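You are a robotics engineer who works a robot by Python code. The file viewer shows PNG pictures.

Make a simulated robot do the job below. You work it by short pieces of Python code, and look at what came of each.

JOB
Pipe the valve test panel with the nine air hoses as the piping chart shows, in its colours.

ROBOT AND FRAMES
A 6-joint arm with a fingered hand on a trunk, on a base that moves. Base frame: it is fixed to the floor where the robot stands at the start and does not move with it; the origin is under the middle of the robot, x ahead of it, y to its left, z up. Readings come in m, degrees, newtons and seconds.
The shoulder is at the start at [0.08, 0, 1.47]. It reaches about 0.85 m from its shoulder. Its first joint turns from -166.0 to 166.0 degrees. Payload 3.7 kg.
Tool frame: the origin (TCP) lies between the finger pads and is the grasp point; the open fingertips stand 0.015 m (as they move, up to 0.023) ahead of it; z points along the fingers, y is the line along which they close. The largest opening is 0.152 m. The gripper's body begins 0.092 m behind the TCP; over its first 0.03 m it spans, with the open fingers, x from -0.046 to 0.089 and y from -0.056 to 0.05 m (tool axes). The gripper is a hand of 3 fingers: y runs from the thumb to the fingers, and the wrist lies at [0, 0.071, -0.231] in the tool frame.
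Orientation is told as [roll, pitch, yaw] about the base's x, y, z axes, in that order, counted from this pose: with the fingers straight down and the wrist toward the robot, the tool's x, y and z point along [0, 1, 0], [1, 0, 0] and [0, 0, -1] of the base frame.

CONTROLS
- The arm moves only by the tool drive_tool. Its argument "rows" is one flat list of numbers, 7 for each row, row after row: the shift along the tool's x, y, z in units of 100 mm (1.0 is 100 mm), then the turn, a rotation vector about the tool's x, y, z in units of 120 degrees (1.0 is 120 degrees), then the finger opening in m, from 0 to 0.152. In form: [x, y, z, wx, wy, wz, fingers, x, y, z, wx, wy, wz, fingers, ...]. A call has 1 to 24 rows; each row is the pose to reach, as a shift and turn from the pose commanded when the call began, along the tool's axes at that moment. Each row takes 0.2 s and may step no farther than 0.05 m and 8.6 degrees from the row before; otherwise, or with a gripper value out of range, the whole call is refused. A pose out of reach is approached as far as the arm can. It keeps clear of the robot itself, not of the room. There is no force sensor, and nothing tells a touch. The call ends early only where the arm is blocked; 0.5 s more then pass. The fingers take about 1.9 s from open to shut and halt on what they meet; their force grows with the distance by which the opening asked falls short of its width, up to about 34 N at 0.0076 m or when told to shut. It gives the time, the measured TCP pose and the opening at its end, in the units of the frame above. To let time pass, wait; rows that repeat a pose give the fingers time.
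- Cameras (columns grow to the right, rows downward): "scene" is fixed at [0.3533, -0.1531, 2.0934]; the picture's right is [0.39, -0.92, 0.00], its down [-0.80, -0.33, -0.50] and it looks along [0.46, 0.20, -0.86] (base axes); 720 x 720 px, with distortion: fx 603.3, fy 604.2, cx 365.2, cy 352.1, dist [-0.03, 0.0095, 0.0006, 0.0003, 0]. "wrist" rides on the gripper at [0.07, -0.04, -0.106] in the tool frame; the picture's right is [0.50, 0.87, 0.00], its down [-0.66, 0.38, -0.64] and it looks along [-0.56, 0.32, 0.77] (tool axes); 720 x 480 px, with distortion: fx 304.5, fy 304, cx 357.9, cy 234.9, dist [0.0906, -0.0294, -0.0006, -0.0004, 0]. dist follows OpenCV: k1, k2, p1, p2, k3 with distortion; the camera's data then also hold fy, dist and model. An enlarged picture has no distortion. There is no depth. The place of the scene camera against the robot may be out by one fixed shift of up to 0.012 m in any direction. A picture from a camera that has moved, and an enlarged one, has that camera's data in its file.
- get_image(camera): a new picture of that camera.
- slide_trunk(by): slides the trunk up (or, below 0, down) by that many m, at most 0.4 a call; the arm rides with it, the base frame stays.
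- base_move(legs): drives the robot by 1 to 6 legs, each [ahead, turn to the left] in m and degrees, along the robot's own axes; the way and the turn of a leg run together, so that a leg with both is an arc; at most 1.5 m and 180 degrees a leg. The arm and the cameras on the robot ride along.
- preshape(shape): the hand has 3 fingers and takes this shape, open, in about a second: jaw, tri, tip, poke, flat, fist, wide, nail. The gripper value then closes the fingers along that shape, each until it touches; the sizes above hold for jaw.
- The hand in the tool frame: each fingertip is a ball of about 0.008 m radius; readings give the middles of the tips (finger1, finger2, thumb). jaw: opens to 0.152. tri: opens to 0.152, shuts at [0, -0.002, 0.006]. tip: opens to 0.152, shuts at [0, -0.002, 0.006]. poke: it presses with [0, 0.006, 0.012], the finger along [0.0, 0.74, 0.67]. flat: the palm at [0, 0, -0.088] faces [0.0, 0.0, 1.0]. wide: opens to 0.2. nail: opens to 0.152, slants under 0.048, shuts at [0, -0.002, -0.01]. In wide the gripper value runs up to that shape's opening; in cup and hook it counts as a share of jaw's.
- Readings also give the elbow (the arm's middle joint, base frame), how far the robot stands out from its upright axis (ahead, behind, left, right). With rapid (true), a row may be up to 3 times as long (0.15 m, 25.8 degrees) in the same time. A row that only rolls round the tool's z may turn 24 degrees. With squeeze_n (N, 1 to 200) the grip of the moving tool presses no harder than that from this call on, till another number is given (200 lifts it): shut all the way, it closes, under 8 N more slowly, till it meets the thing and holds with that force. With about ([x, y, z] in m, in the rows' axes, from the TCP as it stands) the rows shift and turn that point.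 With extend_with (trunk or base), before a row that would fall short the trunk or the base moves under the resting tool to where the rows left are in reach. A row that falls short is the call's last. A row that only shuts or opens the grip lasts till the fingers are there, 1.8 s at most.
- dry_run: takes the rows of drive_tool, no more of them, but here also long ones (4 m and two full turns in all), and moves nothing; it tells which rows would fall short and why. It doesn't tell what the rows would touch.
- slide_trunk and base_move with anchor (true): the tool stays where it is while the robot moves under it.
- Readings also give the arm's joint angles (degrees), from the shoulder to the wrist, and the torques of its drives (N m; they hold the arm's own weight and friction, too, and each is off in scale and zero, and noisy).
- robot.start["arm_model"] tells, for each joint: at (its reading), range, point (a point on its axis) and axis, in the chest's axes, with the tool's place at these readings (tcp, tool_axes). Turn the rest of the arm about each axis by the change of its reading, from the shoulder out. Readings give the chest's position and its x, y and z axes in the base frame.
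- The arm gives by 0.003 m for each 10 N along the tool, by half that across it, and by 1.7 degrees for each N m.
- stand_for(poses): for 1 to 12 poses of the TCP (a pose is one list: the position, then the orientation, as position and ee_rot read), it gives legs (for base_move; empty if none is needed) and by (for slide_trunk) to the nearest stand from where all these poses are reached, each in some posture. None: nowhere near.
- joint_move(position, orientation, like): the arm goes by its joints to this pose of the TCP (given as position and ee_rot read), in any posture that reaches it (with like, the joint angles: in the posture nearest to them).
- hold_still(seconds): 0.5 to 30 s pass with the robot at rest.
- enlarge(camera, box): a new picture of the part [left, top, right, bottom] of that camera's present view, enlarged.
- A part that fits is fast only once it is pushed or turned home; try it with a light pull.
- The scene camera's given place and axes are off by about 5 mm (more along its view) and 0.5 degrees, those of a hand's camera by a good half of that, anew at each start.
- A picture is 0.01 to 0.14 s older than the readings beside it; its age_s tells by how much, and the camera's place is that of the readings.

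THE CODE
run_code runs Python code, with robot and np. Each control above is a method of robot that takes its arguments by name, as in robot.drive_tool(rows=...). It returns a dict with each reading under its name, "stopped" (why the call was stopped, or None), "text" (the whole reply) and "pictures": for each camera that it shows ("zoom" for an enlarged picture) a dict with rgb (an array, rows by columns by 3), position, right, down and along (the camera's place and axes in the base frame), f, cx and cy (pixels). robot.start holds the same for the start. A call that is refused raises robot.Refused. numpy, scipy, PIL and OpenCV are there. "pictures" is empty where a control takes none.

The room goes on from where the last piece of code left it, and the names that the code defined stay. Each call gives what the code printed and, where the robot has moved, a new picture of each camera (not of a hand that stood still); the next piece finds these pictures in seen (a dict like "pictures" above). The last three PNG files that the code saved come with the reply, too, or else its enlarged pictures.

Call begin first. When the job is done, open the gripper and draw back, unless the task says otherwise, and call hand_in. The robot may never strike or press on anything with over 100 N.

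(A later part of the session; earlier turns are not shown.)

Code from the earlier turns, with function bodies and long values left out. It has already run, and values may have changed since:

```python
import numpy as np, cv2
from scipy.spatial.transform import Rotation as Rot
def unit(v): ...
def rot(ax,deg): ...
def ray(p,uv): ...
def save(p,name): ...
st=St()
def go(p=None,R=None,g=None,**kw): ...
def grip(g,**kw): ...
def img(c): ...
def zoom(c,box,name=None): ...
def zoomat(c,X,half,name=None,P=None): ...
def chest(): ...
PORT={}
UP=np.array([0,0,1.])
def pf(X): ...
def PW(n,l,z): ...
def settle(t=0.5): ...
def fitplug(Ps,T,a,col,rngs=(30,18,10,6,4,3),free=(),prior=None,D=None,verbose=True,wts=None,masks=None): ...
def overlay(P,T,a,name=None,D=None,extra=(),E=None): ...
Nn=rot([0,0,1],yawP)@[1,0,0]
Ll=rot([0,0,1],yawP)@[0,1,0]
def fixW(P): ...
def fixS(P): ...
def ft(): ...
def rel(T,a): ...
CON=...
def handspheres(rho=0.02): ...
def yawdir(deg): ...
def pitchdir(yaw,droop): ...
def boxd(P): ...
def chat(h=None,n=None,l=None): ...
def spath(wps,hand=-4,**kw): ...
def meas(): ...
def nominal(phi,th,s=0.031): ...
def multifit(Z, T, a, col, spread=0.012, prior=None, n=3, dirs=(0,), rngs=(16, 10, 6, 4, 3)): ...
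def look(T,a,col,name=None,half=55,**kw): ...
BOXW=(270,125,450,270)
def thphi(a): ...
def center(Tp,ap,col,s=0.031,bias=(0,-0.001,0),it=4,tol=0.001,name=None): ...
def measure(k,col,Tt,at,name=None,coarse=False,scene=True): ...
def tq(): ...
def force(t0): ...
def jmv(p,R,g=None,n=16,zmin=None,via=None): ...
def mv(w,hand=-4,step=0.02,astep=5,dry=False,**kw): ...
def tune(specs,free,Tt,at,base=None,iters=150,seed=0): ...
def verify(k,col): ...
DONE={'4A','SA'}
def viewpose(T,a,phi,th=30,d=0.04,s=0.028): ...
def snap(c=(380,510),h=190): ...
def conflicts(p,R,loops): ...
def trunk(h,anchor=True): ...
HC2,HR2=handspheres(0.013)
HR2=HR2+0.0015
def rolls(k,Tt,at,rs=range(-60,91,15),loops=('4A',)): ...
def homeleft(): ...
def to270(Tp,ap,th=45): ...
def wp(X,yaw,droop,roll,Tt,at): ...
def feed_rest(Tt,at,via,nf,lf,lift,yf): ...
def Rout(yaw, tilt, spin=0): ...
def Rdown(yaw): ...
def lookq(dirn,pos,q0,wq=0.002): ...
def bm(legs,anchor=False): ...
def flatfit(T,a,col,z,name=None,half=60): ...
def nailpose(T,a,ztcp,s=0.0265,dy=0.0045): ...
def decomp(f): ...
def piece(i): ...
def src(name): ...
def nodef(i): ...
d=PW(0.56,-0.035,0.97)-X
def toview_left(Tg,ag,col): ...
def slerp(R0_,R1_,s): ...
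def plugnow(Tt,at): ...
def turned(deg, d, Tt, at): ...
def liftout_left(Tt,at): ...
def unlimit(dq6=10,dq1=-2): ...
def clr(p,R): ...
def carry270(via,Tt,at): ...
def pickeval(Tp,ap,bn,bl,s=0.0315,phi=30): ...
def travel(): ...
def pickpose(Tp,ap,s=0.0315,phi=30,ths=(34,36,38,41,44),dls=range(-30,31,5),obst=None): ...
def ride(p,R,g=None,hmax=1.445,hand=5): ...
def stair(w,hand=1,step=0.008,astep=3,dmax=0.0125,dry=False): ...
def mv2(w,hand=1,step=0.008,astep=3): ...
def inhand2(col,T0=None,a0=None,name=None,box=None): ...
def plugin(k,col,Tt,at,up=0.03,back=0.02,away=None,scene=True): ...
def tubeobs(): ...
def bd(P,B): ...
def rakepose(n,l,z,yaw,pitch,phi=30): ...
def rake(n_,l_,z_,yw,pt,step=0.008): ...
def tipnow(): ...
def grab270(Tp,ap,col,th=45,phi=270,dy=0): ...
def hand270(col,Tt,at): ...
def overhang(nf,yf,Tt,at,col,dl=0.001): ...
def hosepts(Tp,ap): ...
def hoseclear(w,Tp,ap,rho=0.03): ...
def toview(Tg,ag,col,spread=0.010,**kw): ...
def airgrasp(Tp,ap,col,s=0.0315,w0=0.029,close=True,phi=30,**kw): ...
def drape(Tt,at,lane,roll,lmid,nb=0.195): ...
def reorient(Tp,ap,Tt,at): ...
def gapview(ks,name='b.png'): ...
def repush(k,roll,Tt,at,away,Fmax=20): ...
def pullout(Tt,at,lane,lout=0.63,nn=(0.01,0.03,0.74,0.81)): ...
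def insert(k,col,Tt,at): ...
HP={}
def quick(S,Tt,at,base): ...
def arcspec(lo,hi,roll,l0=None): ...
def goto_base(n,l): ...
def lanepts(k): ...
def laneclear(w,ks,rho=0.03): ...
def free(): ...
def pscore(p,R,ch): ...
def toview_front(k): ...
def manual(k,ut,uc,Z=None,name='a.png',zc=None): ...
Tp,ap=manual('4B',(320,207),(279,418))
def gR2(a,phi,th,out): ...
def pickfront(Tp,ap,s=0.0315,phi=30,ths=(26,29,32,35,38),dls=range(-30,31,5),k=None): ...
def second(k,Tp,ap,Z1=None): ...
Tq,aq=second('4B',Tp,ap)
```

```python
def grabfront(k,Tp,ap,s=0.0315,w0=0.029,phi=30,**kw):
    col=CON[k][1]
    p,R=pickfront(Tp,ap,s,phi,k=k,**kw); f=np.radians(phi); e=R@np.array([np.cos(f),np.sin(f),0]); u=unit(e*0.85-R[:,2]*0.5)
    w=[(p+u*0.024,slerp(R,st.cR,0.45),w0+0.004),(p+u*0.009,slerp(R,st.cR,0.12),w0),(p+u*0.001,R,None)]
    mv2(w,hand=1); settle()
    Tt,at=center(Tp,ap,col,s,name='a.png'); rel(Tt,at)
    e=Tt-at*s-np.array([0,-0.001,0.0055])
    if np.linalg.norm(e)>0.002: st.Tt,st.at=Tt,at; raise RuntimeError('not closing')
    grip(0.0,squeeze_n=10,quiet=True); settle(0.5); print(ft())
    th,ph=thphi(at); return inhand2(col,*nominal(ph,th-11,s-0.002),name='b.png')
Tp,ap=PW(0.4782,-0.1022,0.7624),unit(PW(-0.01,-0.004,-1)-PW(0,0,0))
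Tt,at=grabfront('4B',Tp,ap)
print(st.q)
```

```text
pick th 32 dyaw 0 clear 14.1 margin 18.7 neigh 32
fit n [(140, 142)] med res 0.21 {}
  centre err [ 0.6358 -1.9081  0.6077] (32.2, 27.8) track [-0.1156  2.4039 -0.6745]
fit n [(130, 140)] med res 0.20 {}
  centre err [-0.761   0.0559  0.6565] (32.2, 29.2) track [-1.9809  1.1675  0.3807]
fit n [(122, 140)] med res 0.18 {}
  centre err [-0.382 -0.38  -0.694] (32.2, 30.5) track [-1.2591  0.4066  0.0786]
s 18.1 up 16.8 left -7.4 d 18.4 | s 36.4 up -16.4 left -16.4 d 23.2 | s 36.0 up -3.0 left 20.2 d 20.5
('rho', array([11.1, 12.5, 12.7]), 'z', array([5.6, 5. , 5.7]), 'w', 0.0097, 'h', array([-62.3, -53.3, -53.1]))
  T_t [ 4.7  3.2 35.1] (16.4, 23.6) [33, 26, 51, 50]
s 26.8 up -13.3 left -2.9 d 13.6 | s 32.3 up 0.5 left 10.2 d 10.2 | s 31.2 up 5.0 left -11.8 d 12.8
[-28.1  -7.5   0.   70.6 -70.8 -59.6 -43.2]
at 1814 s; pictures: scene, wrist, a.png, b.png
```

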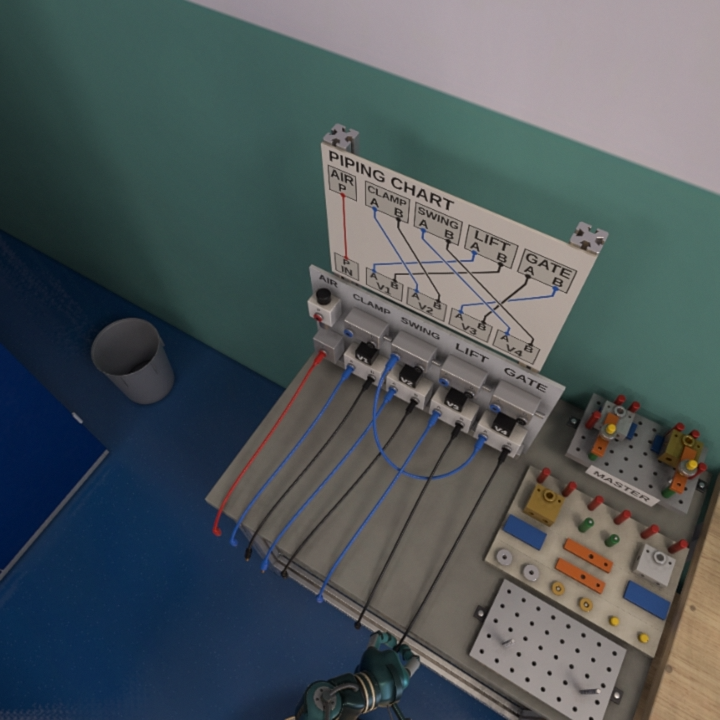

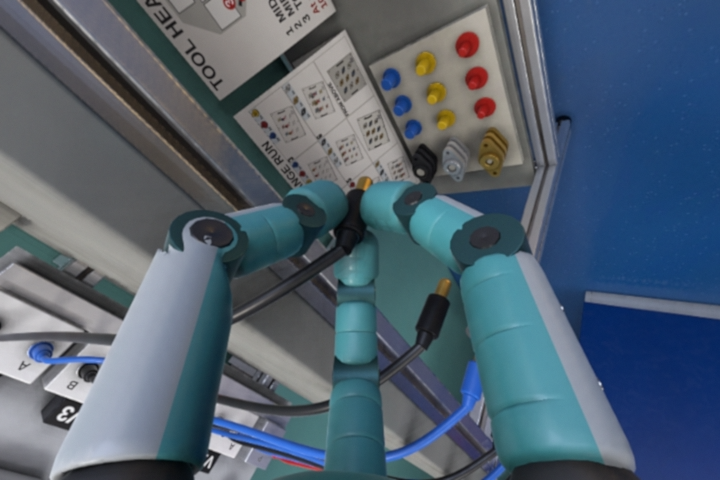

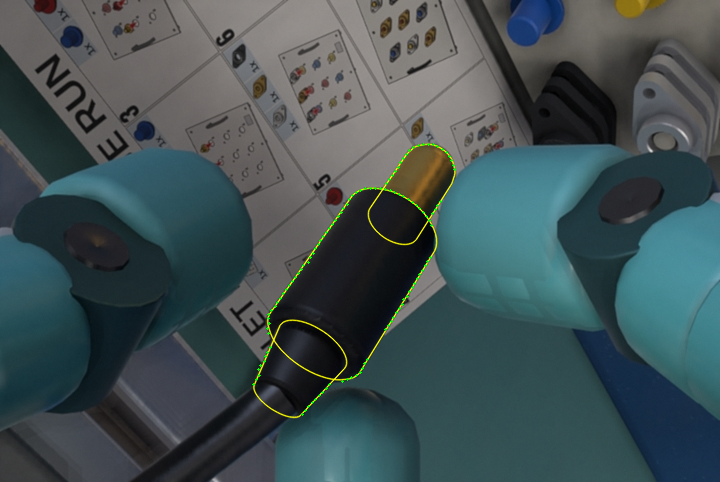

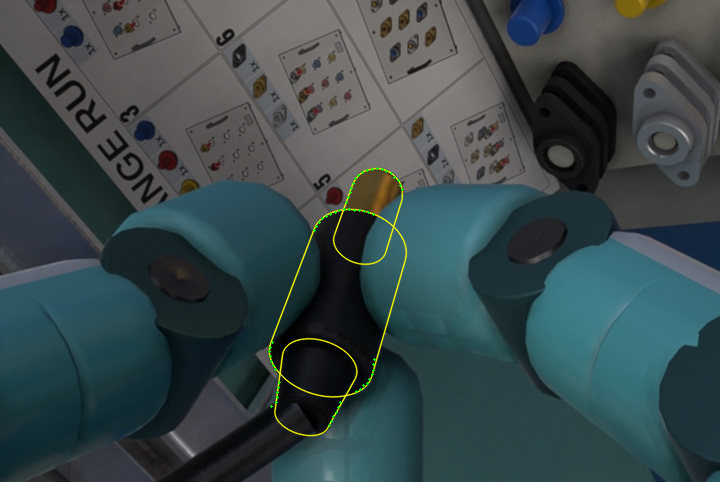

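```python
for n in ['arcspec','tune','mv','wp','plugnow','laneclear','plugin','rolls','inhand2','quick','snap','look']:
    try:
        src(n)
    except Exception as e: print(n,e)
print(plugnow(Tt,at))
```

```text
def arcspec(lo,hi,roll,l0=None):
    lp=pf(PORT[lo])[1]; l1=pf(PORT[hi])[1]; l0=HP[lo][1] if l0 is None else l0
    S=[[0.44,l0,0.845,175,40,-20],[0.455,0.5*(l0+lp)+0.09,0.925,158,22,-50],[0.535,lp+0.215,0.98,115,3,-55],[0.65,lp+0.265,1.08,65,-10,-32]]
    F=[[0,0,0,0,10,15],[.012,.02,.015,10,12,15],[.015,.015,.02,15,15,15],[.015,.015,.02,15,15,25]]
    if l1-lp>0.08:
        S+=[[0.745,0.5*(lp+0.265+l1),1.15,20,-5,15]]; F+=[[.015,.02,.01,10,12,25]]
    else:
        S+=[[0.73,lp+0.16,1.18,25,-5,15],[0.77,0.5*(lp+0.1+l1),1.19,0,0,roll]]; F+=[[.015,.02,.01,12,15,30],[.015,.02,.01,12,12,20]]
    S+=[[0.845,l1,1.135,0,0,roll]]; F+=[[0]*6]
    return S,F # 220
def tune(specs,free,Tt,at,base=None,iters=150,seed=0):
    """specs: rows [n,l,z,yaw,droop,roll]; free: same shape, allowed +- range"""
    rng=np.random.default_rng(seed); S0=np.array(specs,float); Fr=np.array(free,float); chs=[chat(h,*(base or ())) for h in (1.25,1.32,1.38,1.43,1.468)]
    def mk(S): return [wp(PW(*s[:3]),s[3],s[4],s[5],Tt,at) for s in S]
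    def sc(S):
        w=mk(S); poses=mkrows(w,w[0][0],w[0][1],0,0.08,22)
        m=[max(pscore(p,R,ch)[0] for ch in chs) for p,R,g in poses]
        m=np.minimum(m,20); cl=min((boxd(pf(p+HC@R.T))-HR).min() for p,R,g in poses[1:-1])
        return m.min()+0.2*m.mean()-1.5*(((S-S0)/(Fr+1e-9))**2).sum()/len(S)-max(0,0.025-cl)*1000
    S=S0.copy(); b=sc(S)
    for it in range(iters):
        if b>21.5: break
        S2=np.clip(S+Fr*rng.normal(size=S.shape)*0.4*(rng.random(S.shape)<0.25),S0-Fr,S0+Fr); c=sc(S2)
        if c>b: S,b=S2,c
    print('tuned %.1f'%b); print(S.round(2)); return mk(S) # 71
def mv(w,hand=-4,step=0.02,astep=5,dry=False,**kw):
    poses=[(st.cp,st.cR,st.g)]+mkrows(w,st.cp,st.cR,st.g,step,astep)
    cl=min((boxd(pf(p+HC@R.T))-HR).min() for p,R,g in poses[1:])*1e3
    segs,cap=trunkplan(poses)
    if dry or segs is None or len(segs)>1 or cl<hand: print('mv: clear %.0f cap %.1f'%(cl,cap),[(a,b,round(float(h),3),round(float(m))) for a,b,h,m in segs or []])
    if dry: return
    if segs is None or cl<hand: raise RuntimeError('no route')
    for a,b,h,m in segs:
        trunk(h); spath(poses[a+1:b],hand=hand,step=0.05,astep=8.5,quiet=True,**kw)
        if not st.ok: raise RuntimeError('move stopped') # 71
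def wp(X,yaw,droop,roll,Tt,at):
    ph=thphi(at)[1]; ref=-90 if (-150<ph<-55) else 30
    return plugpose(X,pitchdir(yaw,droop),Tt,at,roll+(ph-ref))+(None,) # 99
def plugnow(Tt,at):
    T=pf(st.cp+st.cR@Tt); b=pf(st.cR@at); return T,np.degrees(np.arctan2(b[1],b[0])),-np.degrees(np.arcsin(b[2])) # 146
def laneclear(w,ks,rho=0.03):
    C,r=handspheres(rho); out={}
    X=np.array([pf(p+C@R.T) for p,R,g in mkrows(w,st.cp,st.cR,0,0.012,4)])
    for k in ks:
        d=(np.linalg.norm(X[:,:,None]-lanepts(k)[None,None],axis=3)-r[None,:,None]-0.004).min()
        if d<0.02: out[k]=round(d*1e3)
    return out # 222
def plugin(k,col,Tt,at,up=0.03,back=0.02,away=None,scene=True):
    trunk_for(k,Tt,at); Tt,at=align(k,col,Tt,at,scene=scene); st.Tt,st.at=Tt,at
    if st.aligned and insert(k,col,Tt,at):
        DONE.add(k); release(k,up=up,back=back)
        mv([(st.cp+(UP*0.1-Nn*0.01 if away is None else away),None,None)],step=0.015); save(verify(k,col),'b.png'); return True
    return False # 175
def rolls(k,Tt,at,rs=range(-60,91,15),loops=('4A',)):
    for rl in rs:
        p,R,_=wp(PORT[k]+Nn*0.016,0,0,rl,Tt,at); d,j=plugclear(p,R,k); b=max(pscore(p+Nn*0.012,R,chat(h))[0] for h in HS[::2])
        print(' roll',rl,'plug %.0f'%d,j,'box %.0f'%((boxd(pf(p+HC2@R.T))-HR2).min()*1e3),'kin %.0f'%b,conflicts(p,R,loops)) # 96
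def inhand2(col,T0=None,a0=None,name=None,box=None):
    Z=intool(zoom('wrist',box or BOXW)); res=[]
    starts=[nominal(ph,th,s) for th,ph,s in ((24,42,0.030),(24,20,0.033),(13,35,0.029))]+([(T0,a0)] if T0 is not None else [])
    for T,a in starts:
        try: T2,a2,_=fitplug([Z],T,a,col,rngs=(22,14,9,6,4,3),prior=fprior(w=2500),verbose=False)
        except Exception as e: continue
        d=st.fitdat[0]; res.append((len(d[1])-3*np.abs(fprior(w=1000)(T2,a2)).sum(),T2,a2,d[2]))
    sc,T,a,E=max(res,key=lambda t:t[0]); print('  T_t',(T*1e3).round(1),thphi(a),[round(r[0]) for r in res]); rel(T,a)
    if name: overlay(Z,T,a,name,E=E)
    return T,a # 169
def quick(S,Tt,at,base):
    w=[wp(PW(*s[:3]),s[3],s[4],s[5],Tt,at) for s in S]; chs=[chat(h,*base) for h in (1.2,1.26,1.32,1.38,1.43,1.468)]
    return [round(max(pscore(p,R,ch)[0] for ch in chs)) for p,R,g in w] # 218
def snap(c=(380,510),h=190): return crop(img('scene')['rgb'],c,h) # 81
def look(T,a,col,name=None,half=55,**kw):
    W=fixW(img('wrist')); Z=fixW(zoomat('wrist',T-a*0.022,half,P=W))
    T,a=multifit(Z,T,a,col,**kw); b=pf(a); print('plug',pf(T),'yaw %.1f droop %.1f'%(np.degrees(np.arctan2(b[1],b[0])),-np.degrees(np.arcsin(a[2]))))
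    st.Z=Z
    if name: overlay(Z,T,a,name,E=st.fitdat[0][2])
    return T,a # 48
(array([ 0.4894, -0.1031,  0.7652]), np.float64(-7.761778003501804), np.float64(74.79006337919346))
at 1814 s; pictures: none, as the robot has not moved
```

```python
S,F=arcspec('4B','SB',52)
S=[[0.455,-0.103,0.775,180,95,0]]+S; F=[[0.005,0,0.005,0,8,20]]+F
print(pf(st.cp), thphi(at))
print(st.cR.round(2))
for s in S:
    p,R,_=wp(PW(*s[:3]),s[3],s[4],s[5],Tt,at); print(s, pf(p), 'dR %.0f'%np.degrees(Rot.from_matrix(st.cR.T@R).magnitude()) if 'Rot' in globals() else '')
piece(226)
```

```text
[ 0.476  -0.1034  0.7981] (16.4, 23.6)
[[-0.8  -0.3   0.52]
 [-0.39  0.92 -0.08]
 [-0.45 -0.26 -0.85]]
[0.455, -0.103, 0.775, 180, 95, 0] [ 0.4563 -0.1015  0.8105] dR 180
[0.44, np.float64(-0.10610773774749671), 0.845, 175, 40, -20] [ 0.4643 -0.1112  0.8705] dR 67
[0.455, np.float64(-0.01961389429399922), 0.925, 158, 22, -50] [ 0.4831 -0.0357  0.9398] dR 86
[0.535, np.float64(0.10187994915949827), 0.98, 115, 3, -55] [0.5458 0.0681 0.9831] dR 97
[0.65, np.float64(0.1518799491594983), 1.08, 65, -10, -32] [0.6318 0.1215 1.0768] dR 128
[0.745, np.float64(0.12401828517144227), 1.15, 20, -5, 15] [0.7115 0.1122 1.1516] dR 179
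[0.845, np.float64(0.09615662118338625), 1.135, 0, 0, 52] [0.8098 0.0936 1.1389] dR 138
at 1814 s; pictures: none, as the robot has not moved
```

```python
S,F=arcspec('4B','SB',52)
S=[[0.465,-0.104,0.785,178,78,-8]]+S; F=[[0.005,0,0.005,0,6,10]]+F
w=tune(S,F,Tt,at); mv(w,dry=True)
print(laneclear(w,['3B','3A','2B','2A','1B','1A','P']))
for p,R,g in w: print(pf(p), 'dR %.0f'%np.degrees(np.arccos((np.trace(st.cR.T@R)-1)/2)))
save(snap(),'a.png')
```

```text
tuned 19.9
[[  0.46  -0.1    0.79 178.    81.35  -2.65]
 [  0.44  -0.11   0.84 175.    50.    -5.  ]
 [  0.45  -0.02   0.91 152.5   24.54 -57.01]
 [  0.54   0.1    0.98 111.87  -4.56 -64.58]
 [  0.64   0.16   1.09  73.53 -11.23 -19.26]
 [  0.76   0.13   1.14  21.51   4.71  20.42]
 [  0.84   0.1    1.14   0.     0.    52.  ]]
mv: clear 18 cap 18.0 [(0, 65, 1.469, 16)]
{}
[ 0.4609 -0.1058  0.8255] dR 24
[ 0.4591 -0.1097  0.8748] dR 55
[ 0.4775 -0.0435  0.929 ] dR 83
[0.5445 0.0687 0.977 ] dR 103
[0.6252 0.1283 1.0869] dR 133
[0.7267 0.1137 1.1513] dR 176
[0.8098 0.0936 1.1389] dR 138
at 1814 s; pictures: a.png
```

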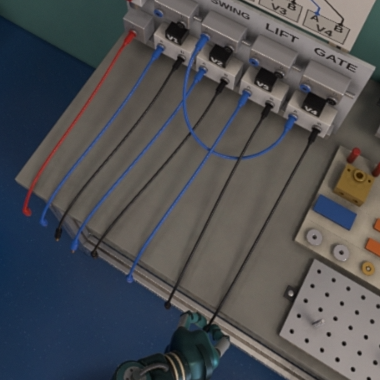

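```python
print([conflicts(p,R,('4A',)) for p,R,g in w])
ims=[]
for i in range(4):
    mv([w[i]]); ims.append(snap()); print(i,st.g, robot.last.get('opening') if hasattr(robot,'last') else '')
save(np.vstack([np.hstack(ims[:2]),np.hstack(ims[2:])]),'a.png')
```

```text
[{}, {}, {}, {}, {}, {}, {}]
Traceback (most recent call last):
  File "code231", line 4, in <module>
    mv([w[i]]); ims.append(snap()); print(i,st.g, robot.last.get('opening') if hasattr(robot,'last') else '')
                                                  ^^^^^^^^^^^^^^
AttributeError: 'function' object has no attribute 'get'
at 1816 s; pictures: scene, wrist
```

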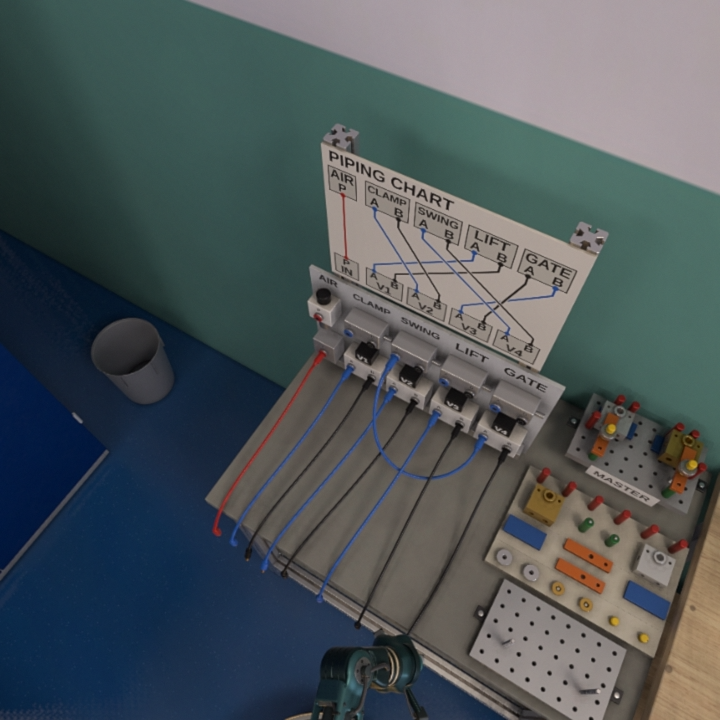

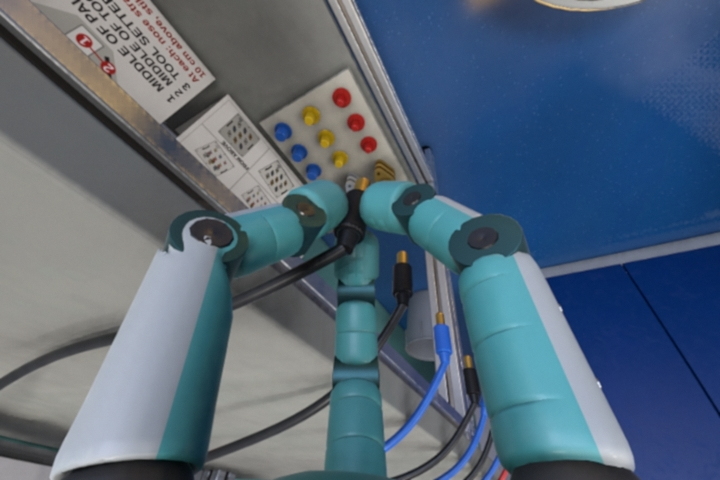

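```python
ims=[]
for i in range(1,4):
    mv([w[i]]); ims.append(snap())
save(np.hstack(ims),'a.png')
```

```text
at 1823 s; pictures: scene, wrist, a.png
```

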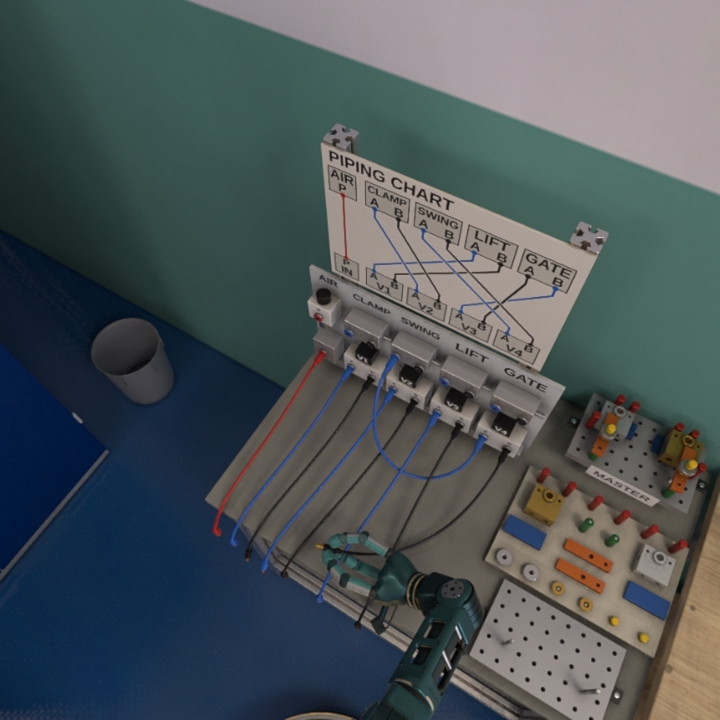

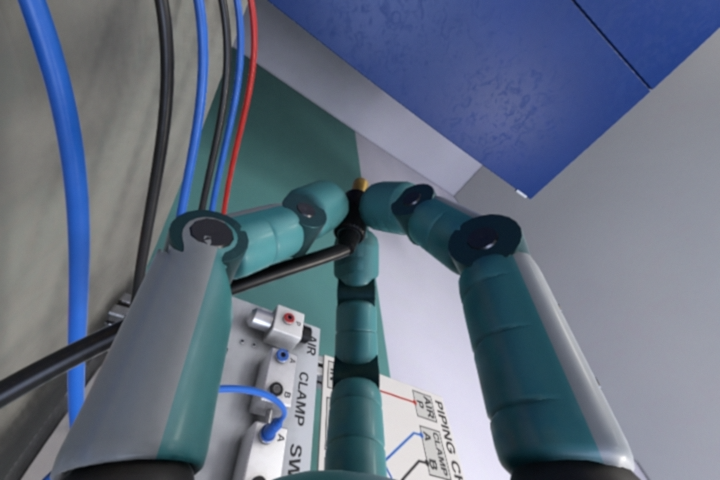

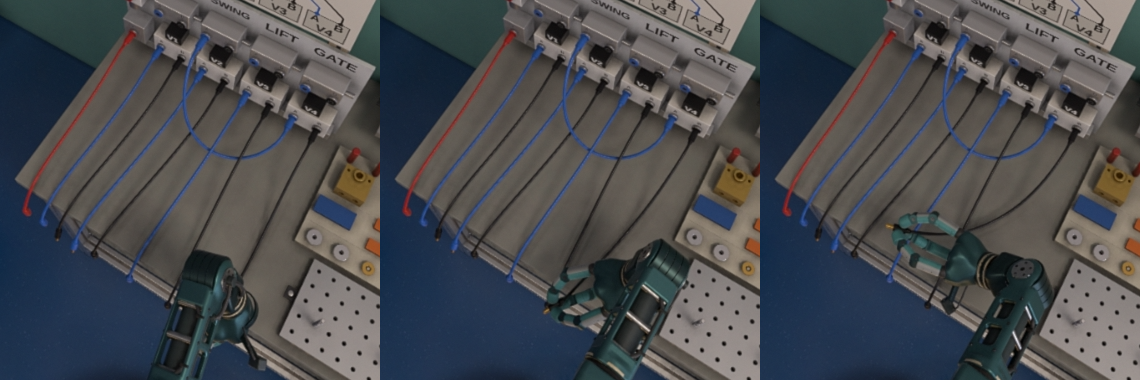

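```python
ims=[]
for i in range(4,7):
    mv([w[i]]); ims.append(snap())
save(np.hstack(ims),'a.png')
Tt,at=inhand2('black',Tt,at,'b.png'); rolls('SB',Tt,at,rs=(-60,-45,-30,40,52,64))
```

```text
T_t [ 1.7  1.5 35.7] (10.1, 21.7) [11, 18, 55, 56]
s 27.8 up 9.1 left -9.2 d 12.9 | s 31.8 up -9.7 left -4.1 d 10.5 | s 30.7 up 7.6 left 10.1 d 12.6
 roll -60 plug 8 SA box 10 kin 23 {'4A': {'palm': -9}}
 roll -45 plug 17 SA box 10 kin 30 {'4A': {'fing': 7, 'palm': -6}}
 roll -30 plug 21 SA box 10 kin 35 {'4A': {'fing': 0, 'palm': 0}}
 roll 40 plug 9 SA box 10 kin 35 {'4A': {'fing': 11}}
 roll 52 plug 15 SA box 10 kin 27 {}
 roll 64 plug 21 SA box 10 kin 20 {}
at 1831 s; pictures: scene, wrist, a.png, b.png
```

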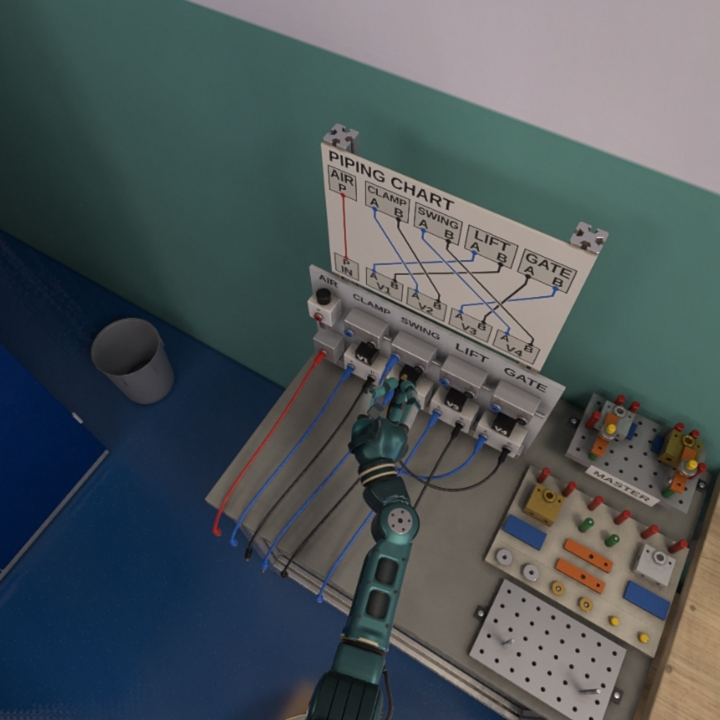

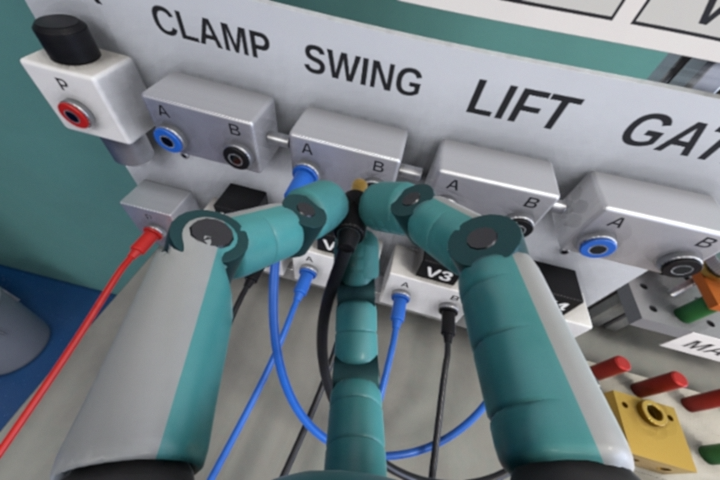

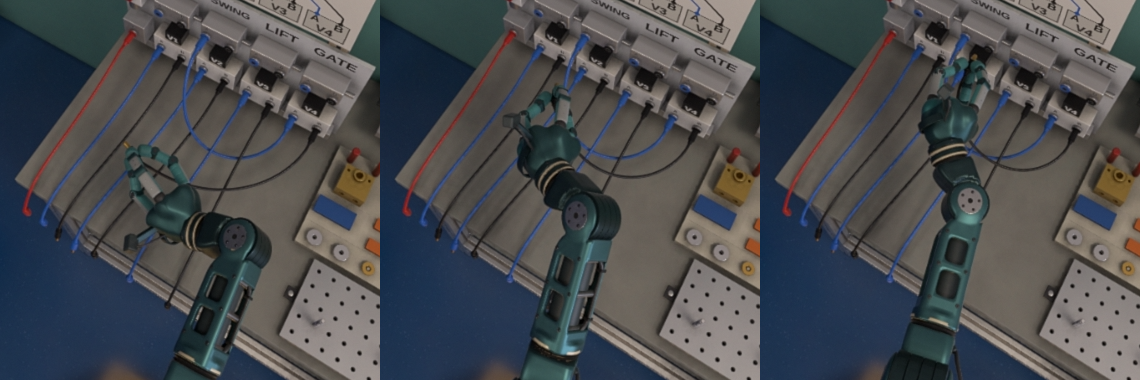

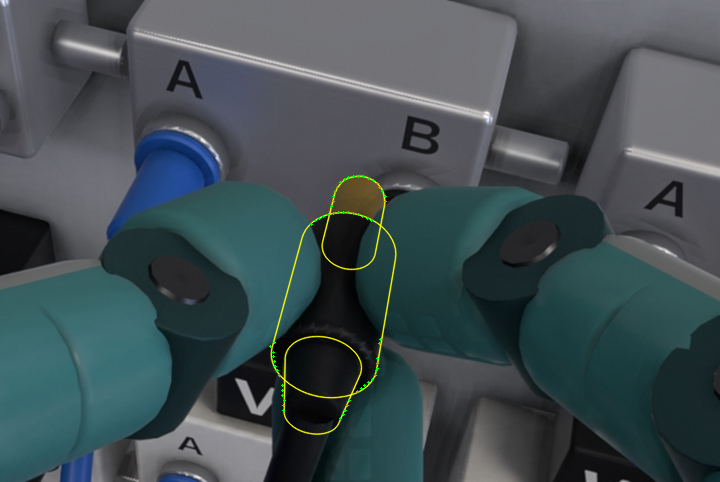

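```python
mv([wp(PORT['SB']-Nn*0.03,0,0,56,Tt,at)])
ok=plugin('SB','black',Tt,at); print(ok)
```

```text
trunk for SB 1.172 27 [-15.  52.   0.  67.  62. -32.  63.]
fit n [(76, 142)] med res 0.33 {}
  SB tip n-34.3 l1.36 z1.44 yaw 0.3 pitch -1.6 | hand [ 2.5  0.5 32.9] (8.8, 26.8) edges [71, 41] ['CA', 'CB', 'SB', 'LA', 'LB', 'GA'] [ 0.1 -1.7 -0.6]
  SB tip n-11.0 l-0.54 z0.40 yaw -0.3 pitch 1.0 | hand [ 2.5  0.6 33.4] (9.5, 24.0) edges [72, 37] ['CA', 'CB', 'SB', 'LA', 'LB', 'GA'] [-0.5 -1.3 -0.5]
  SB tip n-6.7 l0.40 z0.19 yaw 0.2 pitch -0.1 | hand [ 2.6  0.6 33.3] (9.6, 23.4) edges [71, 37] ['CA', 'CB', 'SB', 'LA', 'LB', 'GA'] [ 0.4 -0.6 -1.5]
  cmd:arm/force 7.0:5.1/3N 12.0:10.3/4N 18.0:10.3/13N 20.5:10.8/20N 23.0:11.9/24N 7.4:8.1/-4N NOT SURE
False
at 1849 s; pictures: scene, wrist, a.png
```

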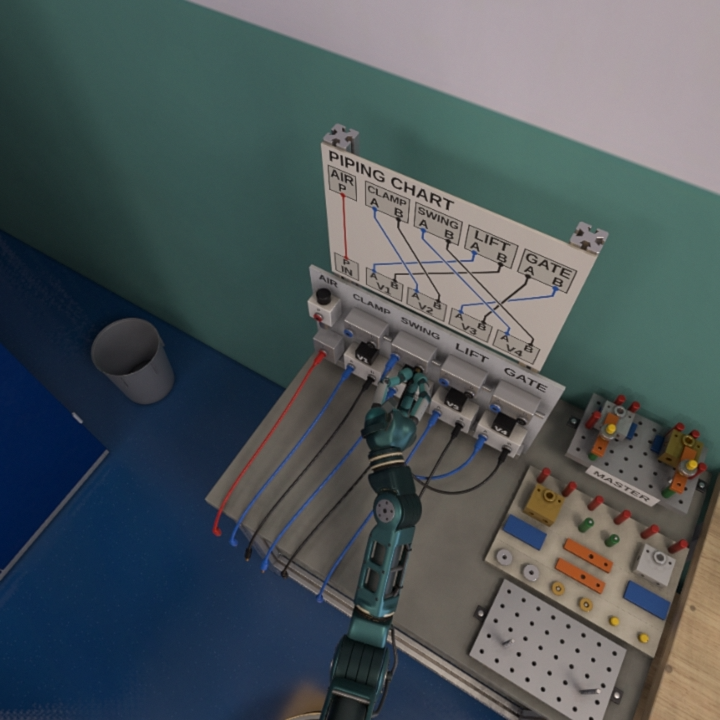

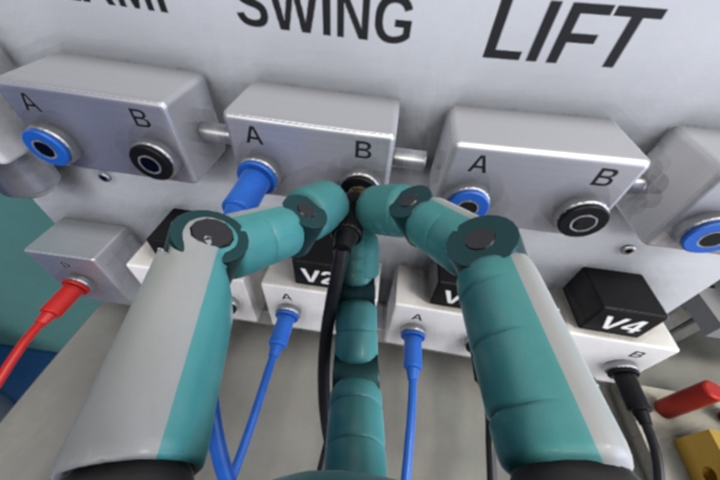

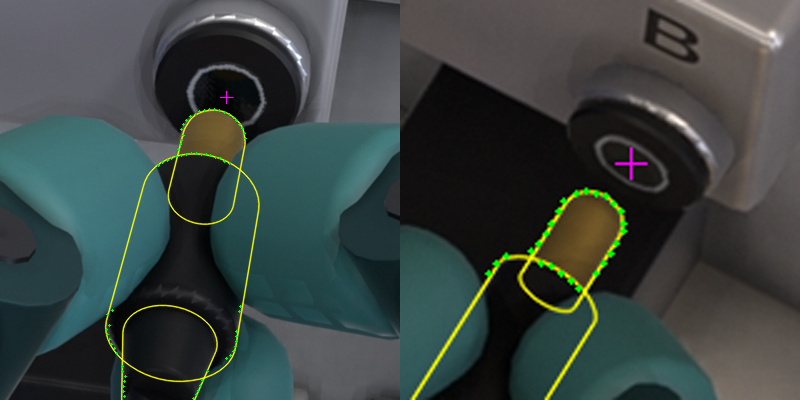

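```python
src('insert'); src('align'); src('release'); src('repush')
Z=zoomat('scene',PORT['SB'],22); Z2=zoom('wrist',BOXW)
import PIL.Image as PI
save(np.hstack([np.array(PI.fromarray(Z['rgb']).resize((480,480))),Z2['rgb'][:480]]),'a.png')
```

```text
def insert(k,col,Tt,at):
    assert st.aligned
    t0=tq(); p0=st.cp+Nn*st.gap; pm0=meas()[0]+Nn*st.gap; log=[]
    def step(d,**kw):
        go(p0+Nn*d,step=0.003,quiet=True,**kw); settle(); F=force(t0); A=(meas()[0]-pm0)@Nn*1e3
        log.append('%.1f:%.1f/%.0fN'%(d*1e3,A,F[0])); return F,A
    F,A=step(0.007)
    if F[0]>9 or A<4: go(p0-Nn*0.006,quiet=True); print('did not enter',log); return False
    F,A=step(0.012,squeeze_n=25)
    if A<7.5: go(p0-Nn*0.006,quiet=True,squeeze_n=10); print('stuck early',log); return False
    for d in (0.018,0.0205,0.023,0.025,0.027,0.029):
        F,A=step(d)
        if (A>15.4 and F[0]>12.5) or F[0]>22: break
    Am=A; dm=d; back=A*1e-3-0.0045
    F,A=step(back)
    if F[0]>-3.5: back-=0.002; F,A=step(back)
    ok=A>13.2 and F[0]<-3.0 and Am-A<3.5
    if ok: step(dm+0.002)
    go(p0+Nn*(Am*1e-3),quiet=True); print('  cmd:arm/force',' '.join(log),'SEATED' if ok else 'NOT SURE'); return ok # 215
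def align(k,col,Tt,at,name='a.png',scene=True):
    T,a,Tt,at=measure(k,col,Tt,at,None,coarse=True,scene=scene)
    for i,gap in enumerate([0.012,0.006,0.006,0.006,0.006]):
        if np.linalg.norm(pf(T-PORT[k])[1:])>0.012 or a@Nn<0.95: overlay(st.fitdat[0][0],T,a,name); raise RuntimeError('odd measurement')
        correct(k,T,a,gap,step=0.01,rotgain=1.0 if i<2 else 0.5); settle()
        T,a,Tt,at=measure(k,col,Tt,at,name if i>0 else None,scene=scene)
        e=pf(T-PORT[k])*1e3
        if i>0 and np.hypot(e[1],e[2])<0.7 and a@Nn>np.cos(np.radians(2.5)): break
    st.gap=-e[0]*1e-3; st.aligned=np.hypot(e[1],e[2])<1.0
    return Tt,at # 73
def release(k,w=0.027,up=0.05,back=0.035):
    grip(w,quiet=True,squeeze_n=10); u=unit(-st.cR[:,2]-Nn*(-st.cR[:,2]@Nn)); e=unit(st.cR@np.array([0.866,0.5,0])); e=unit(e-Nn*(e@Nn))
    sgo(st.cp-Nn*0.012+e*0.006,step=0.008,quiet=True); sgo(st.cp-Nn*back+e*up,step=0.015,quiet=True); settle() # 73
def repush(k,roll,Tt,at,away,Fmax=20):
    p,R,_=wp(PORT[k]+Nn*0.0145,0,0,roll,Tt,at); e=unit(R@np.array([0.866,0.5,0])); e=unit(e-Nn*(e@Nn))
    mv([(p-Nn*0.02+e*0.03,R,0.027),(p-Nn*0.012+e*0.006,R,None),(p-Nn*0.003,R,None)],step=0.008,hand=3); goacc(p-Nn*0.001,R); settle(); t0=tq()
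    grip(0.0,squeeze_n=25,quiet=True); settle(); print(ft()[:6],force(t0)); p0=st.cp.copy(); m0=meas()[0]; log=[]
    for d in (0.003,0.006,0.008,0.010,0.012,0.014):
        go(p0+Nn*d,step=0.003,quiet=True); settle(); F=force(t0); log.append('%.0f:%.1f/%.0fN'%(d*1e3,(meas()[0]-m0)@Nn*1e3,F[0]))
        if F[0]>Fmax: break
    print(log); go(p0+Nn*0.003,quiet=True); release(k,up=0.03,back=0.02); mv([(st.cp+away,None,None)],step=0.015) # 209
at 1849 s; pictures: a.png
```

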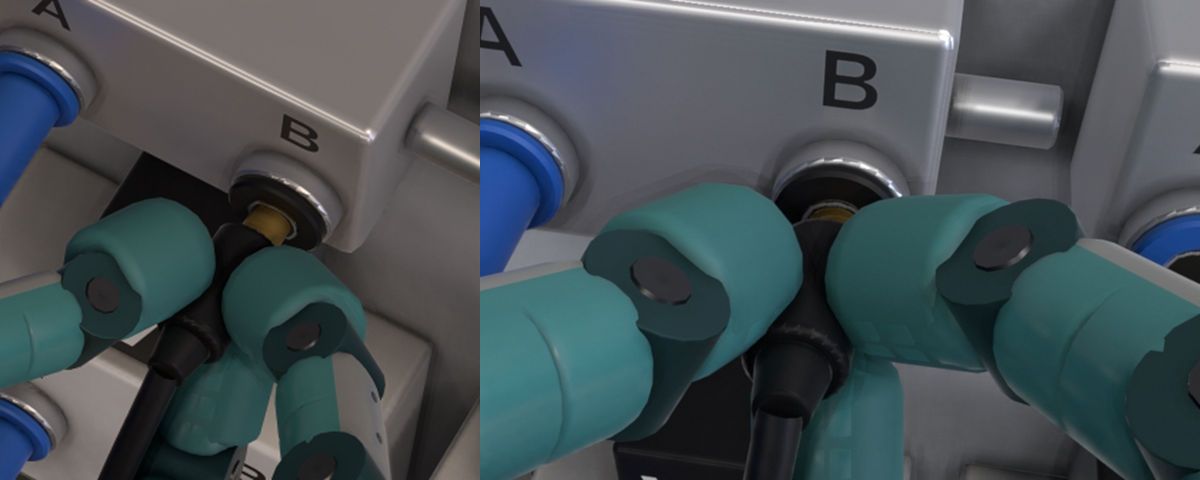

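```python
src('clr'); src('force'); src('measure'); src('ft')
print(clr() if True else '')
p,R=meas()[:2]
d=boxd(pf(p+HC2@R.T))-HR2; i=np.argsort(d)[:5]; print((d[i]*1e3).round(1), pf(p+HC2[i]@R.T).round(3))
T,a,Tt2,at2=measure('SB','black',st.Tt,st.at,'a.png')
```

```text
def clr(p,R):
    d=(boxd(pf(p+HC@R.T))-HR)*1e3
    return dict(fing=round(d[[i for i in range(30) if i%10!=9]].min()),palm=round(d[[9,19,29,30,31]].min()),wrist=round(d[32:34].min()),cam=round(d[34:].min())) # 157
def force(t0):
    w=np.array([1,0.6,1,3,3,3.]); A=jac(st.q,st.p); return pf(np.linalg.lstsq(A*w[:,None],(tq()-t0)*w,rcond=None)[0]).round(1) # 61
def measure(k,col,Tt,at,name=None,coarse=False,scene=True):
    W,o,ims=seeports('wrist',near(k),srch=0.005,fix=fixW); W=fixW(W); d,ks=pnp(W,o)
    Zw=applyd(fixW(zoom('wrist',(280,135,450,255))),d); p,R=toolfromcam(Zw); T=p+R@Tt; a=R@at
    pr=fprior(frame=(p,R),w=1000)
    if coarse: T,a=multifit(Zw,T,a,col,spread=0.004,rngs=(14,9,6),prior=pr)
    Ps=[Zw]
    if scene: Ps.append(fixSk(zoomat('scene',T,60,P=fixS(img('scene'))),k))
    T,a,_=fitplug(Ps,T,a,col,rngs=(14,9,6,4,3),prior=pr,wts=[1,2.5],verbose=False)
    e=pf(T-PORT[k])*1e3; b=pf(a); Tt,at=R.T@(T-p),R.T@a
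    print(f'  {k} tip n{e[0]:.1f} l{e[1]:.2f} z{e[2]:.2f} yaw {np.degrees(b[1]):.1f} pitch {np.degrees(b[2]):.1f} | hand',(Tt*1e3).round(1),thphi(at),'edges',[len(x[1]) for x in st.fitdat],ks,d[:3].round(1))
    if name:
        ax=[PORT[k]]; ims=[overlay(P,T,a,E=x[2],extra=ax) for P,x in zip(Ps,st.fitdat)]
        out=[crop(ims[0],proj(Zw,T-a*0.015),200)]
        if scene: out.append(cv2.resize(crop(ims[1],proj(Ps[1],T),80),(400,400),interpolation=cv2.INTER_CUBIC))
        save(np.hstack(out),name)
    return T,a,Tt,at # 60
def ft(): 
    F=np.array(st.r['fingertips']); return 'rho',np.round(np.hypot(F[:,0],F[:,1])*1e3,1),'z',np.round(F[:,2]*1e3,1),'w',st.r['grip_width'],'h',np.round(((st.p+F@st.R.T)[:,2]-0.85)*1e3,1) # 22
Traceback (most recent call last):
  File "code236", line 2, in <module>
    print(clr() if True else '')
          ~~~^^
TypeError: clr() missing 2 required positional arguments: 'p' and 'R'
at 1849 s; pictures: none, as the robot has not moved
```

```python
p,R=meas()[:2]; print(clr(p,R), ft())
d=boxd(pf(p+HC2@R.T))-HR2; i=np.argsort(d)[:5]; print((d[i]*1e3).round(1), pf(p+HC2[i]@R.T).round(3))
print(pf(p+R@st.Tt-PORT['SB'])*1e3, pf(R@st.at))
T,a,Tt2,at2=measure('SB','black',st.Tt,st.at,'a.png')
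```

```text
{'fing': 14, 'palm': 110, 'wrist': 180, 'cam': 134} ('rho', array([ 9.1, 10.8, 12.7]), 'z', array([4.7, 4.3, 5.7]), 'w', 0.0092, 'h', array([242.7, 227.2, 243.3]))
[14.  17.1 17.5 18.6 23. ] [[0.871 0.084 1.094]
 [0.868 0.106 1.093]
 [0.868 0.093 1.074]
 [0.866 0.079 1.098]
 [0.862 0.11  1.096]]
[9.746  0.1901 0.1428] [ 1.      0.0033 -0.0005]
  SB tip n7.4 l0.65 z-1.64 yaw -0.4 pitch -7.3 | hand [ 0.5  1.3 31.6] (7.9, 71.6) edges [49, 28] ['CA', 'CB', 'LB'] [ 0.1  0.2 -1.3]
at 1849 s; pictures: a.png
```

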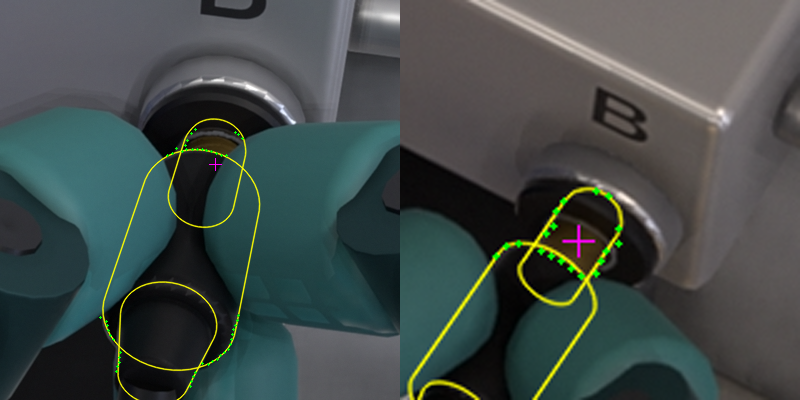

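```python
def insert(k,col,Tt,at,Fmax=28):
    assert st.aligned
    t0=tq(); p0=st.cp+Nn*st.gap; pm0=meas()[0]+Nn*st.gap; log=[]
    def step(d,**kw):
        go(p0+Nn*d,step=0.003,quiet=True,**kw); settle(); F=force(t0); A=(meas()[0]-pm0)@Nn*1e3
        log.append('%.1f:%.1f/%.0fN(%.0f,%.0f)'%(d*1e3,A,*F[:3])); return F,A
    F,A=step(0.007)
    if F[0]>9 or A<4: go(p0-Nn*0.006,quiet=True); print('did not enter',log); return False
    F,A=step(0.012,squeeze_n=30)
    if A<7.5: go(p0-Nn*0.006,quiet=True,squeeze_n=10); print('stuck early',log); return False
    for d in (0.018,0.0205,0.023,0.025,0.027,0.029):
        F,A=step(d)
        if (A>15.4 and F[0]>12.5) or F[0]>Fmax: break
    Am=A; dm=d; back=A*1e-3-0.0045
    F,A=step(back)
    if F[0]>-3.5: back-=0.002; F,A=step(back)
    ok=A>13.2 and F[0]<-3.0 and Am-A<3.5
    if ok: step(min(dm+0.002,Am*1e-3+0.009))
    go(p0+Nn*(Am*1e-3),quiet=True); print('  cmd:arm/force',' '.join(log),'SEATED' if ok else 'NOT SURE'); return ok
t0=tq(); p0=st.cp.copy()
for d in (0.006,0.010,0.014,0.02,0.024):
    go(p0-Nn*d,step=0.003,quiet=True); settle(); print(d,(meas()[0]-p0)@Nn*1e3,force(t0))
    if force(t0)[0]<-15: break
Tt,at=inhand2('black',st.Tt,st.at,'b.png')
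```

```text
0.006 -5.25269214107673 [-4.3 -0.7 -0.6]
0.01 -12.210315470815967 [0.2 0.3 1.4]
0.014 -15.876308839060236 [0.3 0.4 1.4]
0.02 -21.531824534988807 [0.3 0.3 1.2]
0.024 -25.006175303282713 [-1.1 -0.2  1.1]
  T_t [-0.4  2.3 36.5] (9.8, 36.5) [-28, 5, 39, 39]
s 30.0 up 8.9 left -10.3 d 13.6 | s 31.7 up -7.0 left -4.1 d 8.2 | s 31.8 up 9.4 left 8.6 d 12.7
at 1856 s; pictures: scene, wrist, b.png
```

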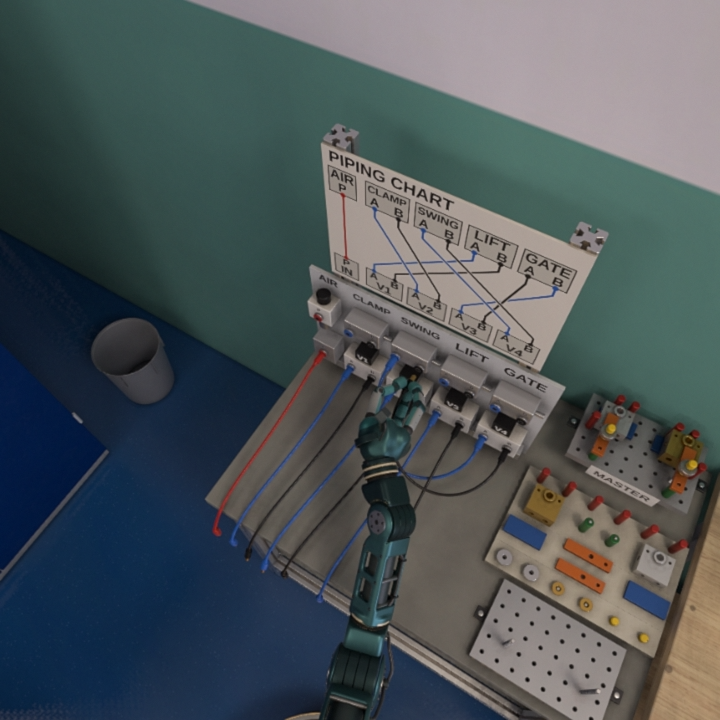

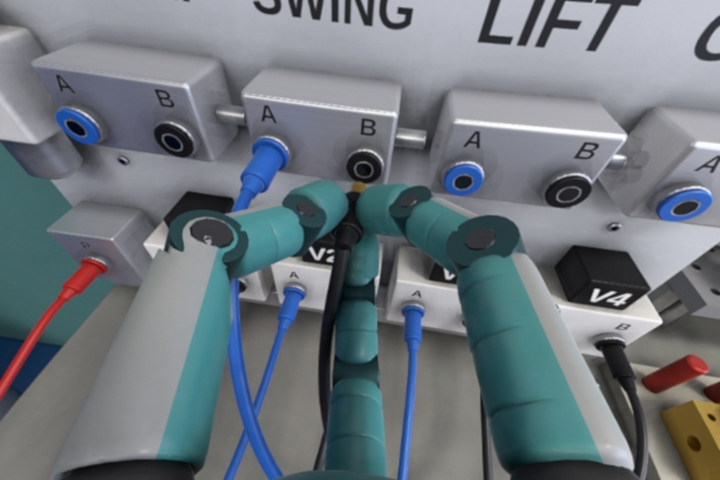

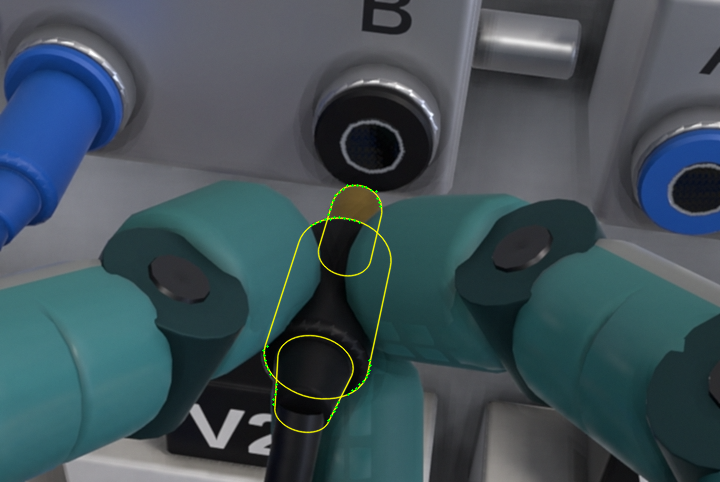

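```python
ok=plugin('SB','black',Tt,at); print(ok)
```

```text
trunk for SB 1.173 27 [-15.  52.   0.  67.  63. -32.  62.]
fit n [(67, 139)] med res 0.39 {}
  SB tip n-12.5 l0.34 z-1.51 yaw -1.2 pitch -3.7 | hand [ 1.2  1.3 32.5] (9.1, 46.7) edges [63, 37] ['CA', 'CB', 'SB', 'LA', 'LB', 'GA'] [-0.1 -1.3 -1.4]
  SB tip n-11.8 l-0.05 z0.07 yaw -0.6 pitch 0.5 | hand [ 1.6  1.2 32.2] (9.7, 43.9) edges [59, 36] ['CA', 'CB', 'SB', 'LA', 'LB', 'GA'] [-0.2 -0.8 -1. ]
  SB tip n-6.1 l1.34 z1.09 yaw 0.1 pitch 0.5 | hand [ 1.8  1.  31.9] (9.7, 41.9) edges [59, 34] ['CA', 'CB', 'LA', 'LB'] [ 0.4 -1.7 -1.8]
  SB tip n-6.7 l-0.06 z0.90 yaw 0.3 pitch 0.7 | hand [ 1.8  0.9 31.9] (9.6, 41.1) edges [59, 35] ['CA', 'CB', 'SB', 'LA', 'LB', 'GA'] [-0.4 -0.8 -1.1]
  SB tip n-6.5 l-0.08 z0.11 yaw 0.2 pitch -0.3 | hand [ 1.7  1.  32. ] (9.6, 42.1) edges [59, 37] ['CA', 'CB', 'SB', 'LA', 'LB', 'GA'] [-0.5 -1.2 -1. ]
  cmd:arm/force 7.0:5.9/3N(0,-0) 12.0:9.1/4N(0,-1) 18.0:11.7/12N(2,1) 20.5:11.9/17N(2,2) 23.0:16.1/11N(1,1) 25.0:16.4/18N(3,3) 11.9:15.5/-5N(-1,-2) 25.4:16.6/15N(2,3) SEATED
  verify SB [16.3  1.   0. ] 36
True
at 1877 s; pictures: scene, wrist, a.png, b.png
```

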